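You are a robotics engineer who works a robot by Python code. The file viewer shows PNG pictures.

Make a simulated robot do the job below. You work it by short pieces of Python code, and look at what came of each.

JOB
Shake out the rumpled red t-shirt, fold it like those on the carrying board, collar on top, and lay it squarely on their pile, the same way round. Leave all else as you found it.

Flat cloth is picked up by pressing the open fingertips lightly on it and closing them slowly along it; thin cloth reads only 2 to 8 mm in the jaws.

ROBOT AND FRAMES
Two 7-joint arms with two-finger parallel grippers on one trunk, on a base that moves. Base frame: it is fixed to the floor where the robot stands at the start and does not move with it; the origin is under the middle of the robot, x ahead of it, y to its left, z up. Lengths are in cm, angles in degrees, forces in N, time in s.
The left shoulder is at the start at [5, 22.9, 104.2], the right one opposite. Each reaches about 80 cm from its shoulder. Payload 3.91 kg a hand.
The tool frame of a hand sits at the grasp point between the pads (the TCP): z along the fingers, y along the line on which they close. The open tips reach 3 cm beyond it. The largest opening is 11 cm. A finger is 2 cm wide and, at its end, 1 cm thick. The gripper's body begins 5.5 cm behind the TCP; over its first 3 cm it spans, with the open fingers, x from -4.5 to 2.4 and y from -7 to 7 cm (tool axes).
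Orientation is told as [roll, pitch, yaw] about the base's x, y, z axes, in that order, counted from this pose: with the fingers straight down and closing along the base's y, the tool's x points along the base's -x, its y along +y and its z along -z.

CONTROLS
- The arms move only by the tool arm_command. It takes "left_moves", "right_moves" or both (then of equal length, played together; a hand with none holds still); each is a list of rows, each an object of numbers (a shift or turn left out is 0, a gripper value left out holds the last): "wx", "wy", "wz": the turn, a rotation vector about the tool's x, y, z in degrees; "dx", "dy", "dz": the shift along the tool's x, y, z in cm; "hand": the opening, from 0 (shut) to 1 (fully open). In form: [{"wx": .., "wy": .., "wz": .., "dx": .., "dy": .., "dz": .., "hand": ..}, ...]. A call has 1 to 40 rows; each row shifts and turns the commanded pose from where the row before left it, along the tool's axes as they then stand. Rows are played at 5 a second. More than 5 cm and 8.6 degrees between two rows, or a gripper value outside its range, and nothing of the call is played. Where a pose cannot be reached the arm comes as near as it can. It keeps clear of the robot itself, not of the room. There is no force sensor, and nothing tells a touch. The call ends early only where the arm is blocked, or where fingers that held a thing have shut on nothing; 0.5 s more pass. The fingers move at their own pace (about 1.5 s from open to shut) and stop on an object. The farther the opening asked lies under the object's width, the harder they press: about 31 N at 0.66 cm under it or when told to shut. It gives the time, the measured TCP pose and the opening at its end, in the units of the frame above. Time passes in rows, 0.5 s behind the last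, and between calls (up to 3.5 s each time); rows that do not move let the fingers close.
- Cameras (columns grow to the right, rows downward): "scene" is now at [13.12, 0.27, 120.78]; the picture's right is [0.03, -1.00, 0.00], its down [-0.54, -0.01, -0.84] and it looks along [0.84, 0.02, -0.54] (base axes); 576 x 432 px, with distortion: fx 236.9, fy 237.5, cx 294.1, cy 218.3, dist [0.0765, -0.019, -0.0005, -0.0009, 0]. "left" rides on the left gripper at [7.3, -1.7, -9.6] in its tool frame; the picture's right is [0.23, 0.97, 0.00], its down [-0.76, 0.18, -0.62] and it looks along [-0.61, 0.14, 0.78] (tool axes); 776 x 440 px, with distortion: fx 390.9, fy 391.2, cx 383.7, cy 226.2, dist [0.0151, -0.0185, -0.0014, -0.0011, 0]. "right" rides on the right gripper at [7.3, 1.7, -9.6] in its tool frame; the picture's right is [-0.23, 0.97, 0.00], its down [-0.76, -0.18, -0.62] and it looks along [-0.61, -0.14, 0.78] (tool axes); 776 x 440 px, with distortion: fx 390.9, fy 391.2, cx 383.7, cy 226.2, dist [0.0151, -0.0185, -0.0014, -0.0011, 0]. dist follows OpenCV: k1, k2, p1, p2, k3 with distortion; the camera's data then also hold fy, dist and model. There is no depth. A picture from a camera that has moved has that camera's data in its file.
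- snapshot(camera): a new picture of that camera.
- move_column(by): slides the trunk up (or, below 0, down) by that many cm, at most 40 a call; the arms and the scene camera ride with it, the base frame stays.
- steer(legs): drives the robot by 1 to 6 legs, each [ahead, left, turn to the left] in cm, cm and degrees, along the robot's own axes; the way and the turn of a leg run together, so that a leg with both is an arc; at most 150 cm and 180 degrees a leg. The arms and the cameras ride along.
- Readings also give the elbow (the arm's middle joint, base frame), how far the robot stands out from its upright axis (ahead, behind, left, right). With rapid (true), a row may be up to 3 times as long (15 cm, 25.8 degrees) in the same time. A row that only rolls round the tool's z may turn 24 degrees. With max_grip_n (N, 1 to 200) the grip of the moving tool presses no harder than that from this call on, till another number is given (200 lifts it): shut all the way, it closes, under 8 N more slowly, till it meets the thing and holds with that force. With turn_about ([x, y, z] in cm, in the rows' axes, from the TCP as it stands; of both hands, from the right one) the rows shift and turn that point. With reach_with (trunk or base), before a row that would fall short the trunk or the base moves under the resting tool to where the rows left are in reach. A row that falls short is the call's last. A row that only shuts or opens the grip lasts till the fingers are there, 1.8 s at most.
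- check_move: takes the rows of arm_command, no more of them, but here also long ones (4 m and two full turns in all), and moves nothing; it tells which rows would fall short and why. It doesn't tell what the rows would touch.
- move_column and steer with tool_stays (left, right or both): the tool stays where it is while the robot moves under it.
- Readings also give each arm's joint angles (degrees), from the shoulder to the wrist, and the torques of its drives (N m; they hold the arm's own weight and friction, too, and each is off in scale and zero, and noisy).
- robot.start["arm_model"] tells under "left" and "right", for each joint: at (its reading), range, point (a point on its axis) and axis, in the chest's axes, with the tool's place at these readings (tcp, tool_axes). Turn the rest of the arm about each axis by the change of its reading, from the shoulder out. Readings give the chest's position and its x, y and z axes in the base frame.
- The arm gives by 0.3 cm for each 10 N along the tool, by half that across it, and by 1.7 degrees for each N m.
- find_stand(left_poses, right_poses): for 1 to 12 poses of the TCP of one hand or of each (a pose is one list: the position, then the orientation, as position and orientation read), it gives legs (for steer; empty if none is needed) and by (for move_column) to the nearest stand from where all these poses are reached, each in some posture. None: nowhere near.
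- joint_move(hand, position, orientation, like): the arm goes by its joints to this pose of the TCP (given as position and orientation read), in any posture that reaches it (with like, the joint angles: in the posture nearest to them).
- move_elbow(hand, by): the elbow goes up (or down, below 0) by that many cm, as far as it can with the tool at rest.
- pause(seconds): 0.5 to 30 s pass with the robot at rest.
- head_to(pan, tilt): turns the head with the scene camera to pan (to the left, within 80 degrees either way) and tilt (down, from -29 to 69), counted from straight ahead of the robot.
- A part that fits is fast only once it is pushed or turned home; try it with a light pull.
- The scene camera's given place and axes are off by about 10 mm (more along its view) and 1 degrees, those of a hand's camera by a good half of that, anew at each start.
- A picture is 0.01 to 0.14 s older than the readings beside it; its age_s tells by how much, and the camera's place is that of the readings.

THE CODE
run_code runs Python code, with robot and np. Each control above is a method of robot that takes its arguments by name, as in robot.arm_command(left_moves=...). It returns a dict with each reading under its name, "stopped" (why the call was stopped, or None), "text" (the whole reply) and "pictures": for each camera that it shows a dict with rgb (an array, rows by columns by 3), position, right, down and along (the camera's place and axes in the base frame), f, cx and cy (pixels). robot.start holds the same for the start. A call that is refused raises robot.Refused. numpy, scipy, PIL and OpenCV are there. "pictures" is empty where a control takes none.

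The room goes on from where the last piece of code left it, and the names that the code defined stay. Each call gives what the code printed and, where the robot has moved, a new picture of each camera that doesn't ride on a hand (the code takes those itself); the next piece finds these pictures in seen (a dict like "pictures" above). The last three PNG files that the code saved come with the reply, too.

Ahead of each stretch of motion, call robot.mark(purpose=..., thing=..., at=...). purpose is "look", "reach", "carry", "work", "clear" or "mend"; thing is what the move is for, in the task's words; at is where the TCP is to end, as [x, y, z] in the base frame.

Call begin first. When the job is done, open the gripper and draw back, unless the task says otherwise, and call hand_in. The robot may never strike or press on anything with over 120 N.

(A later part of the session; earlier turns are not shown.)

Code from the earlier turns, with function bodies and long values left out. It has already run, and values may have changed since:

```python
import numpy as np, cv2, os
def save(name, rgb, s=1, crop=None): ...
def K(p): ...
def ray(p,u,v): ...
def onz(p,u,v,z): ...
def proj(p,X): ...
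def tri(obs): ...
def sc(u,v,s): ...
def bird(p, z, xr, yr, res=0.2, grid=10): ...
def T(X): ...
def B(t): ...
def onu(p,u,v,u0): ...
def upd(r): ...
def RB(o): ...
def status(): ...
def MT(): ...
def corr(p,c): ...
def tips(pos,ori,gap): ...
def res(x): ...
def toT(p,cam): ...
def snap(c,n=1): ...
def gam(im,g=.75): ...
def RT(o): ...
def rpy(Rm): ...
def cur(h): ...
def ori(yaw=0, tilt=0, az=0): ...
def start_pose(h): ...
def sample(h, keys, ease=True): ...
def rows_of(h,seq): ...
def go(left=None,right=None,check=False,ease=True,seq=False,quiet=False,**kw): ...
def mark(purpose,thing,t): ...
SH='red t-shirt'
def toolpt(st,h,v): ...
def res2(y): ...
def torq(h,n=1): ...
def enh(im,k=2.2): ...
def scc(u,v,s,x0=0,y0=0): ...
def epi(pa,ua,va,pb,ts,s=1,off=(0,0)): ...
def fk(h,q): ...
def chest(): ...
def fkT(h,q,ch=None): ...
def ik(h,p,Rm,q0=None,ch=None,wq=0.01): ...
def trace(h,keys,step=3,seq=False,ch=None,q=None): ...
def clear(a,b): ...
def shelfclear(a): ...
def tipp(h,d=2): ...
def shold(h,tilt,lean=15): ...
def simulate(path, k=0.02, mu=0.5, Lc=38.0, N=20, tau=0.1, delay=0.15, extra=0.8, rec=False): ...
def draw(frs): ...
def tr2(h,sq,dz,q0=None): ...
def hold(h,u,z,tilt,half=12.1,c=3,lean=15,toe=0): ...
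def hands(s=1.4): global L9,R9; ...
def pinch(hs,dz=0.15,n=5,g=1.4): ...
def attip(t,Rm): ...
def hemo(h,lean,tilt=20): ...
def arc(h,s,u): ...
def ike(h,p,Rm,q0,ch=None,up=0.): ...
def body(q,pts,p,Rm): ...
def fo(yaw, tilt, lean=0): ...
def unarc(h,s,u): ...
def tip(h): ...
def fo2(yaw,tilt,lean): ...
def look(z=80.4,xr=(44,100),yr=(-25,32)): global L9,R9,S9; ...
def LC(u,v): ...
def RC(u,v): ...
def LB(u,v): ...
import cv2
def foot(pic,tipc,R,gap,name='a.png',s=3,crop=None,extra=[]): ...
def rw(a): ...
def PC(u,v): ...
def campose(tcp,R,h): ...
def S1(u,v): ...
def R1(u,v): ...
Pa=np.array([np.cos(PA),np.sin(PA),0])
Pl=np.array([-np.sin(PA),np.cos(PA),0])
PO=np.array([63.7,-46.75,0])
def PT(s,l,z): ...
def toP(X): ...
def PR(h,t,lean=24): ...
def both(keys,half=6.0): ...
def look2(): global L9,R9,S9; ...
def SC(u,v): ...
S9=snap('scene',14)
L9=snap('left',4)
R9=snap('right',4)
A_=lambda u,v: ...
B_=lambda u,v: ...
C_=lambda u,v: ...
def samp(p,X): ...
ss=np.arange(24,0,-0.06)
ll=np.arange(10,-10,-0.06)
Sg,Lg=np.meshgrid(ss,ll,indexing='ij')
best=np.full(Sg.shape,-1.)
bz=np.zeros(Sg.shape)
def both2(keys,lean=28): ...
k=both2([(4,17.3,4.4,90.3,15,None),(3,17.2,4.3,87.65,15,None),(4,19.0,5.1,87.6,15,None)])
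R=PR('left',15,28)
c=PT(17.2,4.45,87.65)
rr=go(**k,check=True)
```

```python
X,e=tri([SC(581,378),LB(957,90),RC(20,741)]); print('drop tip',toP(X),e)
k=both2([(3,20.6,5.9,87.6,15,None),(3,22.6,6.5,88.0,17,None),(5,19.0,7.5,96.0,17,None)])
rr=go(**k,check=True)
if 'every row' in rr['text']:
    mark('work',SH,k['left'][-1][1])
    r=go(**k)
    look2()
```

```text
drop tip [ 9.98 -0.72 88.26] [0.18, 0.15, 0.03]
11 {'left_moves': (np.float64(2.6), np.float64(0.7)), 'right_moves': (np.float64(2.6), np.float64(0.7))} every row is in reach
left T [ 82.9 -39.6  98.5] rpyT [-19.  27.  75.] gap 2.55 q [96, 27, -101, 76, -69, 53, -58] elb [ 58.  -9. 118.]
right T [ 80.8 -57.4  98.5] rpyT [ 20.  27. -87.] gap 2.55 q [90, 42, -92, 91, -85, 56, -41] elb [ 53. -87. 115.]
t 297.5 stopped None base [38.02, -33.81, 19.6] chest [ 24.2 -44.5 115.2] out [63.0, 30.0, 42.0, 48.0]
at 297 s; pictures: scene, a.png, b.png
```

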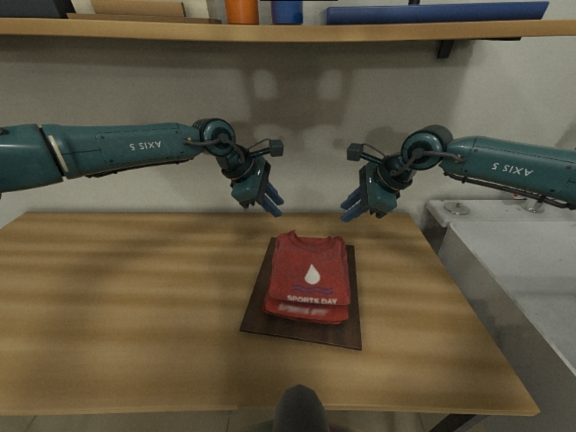

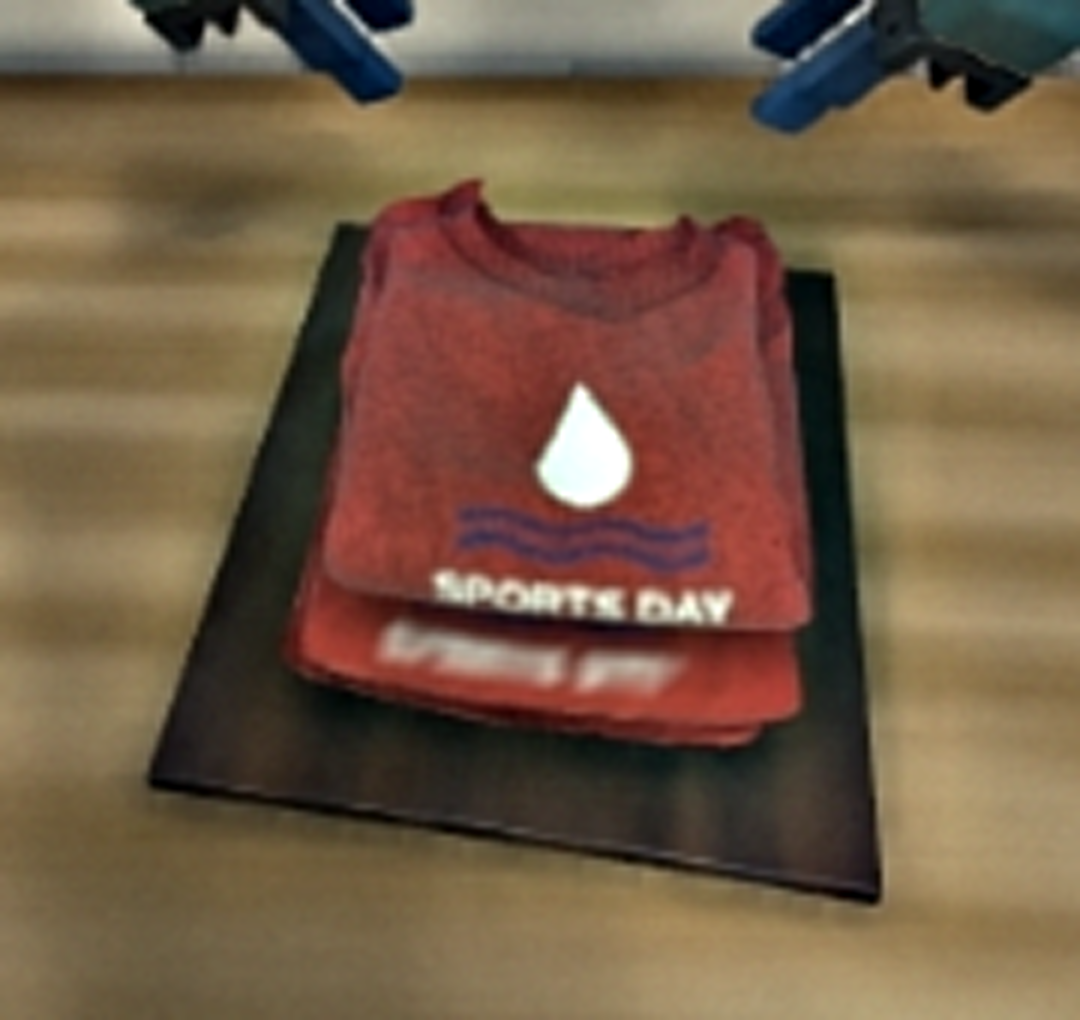

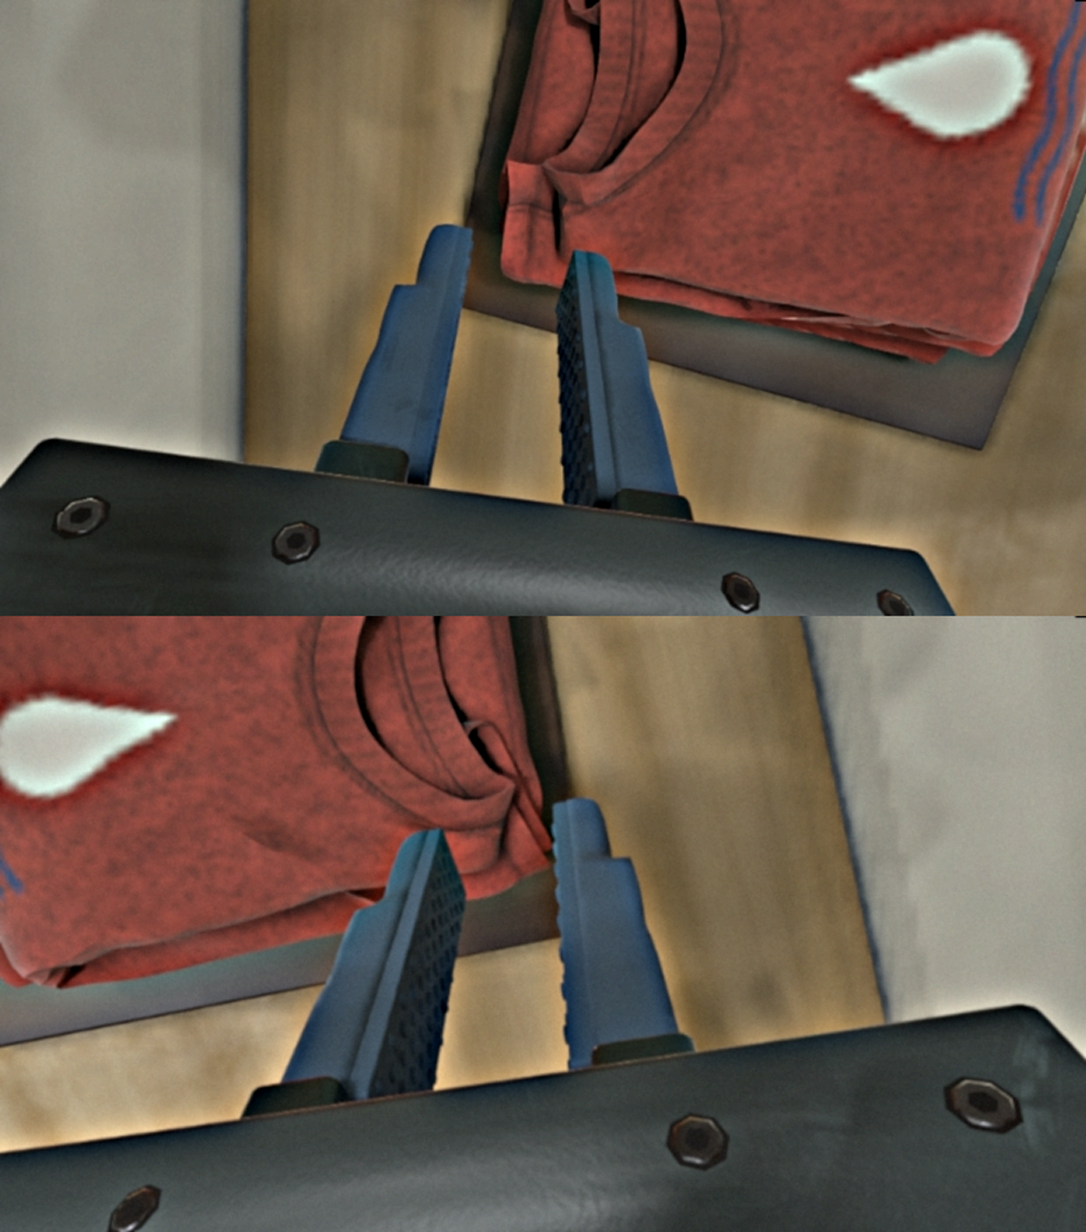

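```python
for nm,o in (('drop tip',[SC(581,381),LB(847,80),RC(179,717)]),('NL',[SC(328,578),LB(1008,335)]),('NR',[SC(808,620),RC(28,975)]),('collar L',[SC(480,180),LB(545,166)]),('collar R',[SC(686,216),RC(516,783)]),('hem L',[SC(385,207),LB(502,272)])):
    X,e=tri(o); print(nm,toP(X),e)
print('board',[np.round(onz(*SC(*p),80.3),1) for p in((150,780),(880,898),(833,272),(336,226))])
print('pile NL,NR',toP(onz(*SC(300,650),84.1)),toP(onz(*SC(803,705),84.0)))
Rl=rw(17)@ori(90,25,-90); Rr=rw(17)@ori(-90,25,90)
kl=[(10,attip([64,-25,102],Rl),Rl,11)]; kr=[(10,attip([64,-66,102],Rr),Rr,11)]
a=trace('left',kl,20); b=trace('right',kr,20); print(shelfclear(a),shelfclear(b))
rr=go(left=kl,right=kr,check=True)
```

```text
drop tip [10.1  -0.71 87.97] [0.18, 0.17, 0.01]
NL [ 1.41  7.29 86.63] [0.34, 0.34]
NR [ 1.98 -8.48 86.24] [0.25, 0.25]
collar L [20.28  4.33 88.88] [0.18, 0.18]
collar R [21.24 -4.69 86.79] [0.02, 0.02]
hem L [22.08  9.04 85.18] [0.14, 0.14]
board [array([ 62.3, -33.1,  80.3]), array([ 58.6, -57.6,  80.3]), array([ 87.5, -61.8,  80.3]), array([ 90.6, -37.1,  80.3])]
pile NL,NR [ 0.17  8.53 84.1 ] [ 0.24 -8.73 84.  ]
left 9 [115, 74, -105, 129, -77, 63, -40] e0.0 elb [ 39.   8. 119.] wr [ 58. -16. 121.]
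right 9 [99, 77, -88, 127, -78, 68, -43] e0.0 elb [ 38. -97. 117.] wr [ 58. -75. 121.]
[8, 8, 8, 9, 10, 11, 13, 15, 16, 17] [9, 9, 10, 10, 11, 13, 14, 15, 16, 17]
10 {'left_moves': (np.float64(3.3), np.float64(0.8)), 'right_moves': (np.float64(2.7), np.float64(0.6))} every row is in reach
at 297 s; pictures: scene
```

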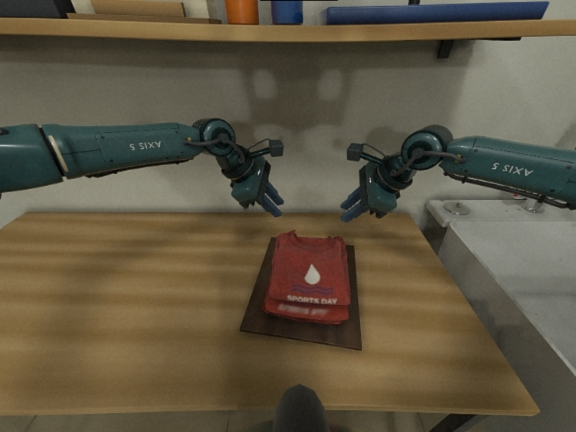

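```python
mark('clear',SH,kl[-1][1])
r=go(left=kl,right=kr)
S9=snap('scene',12)
save('a.png',enh(S9['rgb']),7,(230,215,380,360))
X,e=0,0
print('drop tip now',toP(onz(*SC(581,381),87.97)))
```

```text
left T [ 63.2 -23.8 104.6] rpyT [-19.  24.  82.] gap 10.95 q [113, 74, -104, 129, -77, 63, -40] elb [ 39.   8. 119.]
right T [ 63.2 -67.2 104.7] rpyT [ 19.  24. -82.] gap 10.95 q [97, 77, -85, 128, -78, 68, -43] elb [ 38. -97. 117.]
t 300.0 stopped None base [38.02, -33.81, 19.6] chest [ 24.2 -44.5 115.3] out [46.0, 30.0, 59.0, 59.0]
drop tip now [10.09 -0.55 87.97]
at 300 s; pictures: scene, a.png
```

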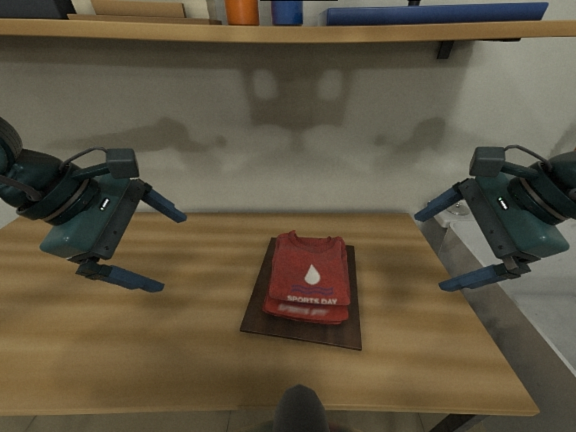

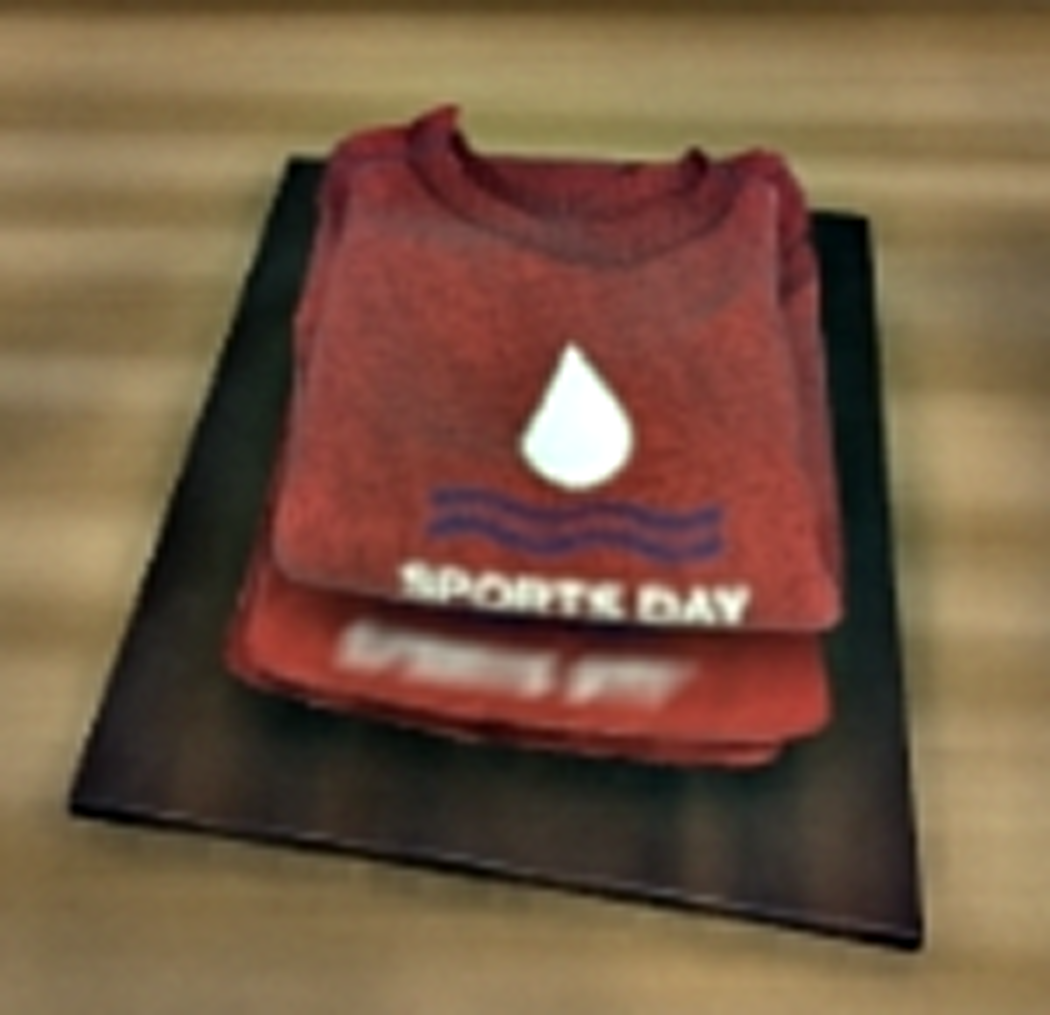

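Request:
hand_in()

```text
Handed in.
```

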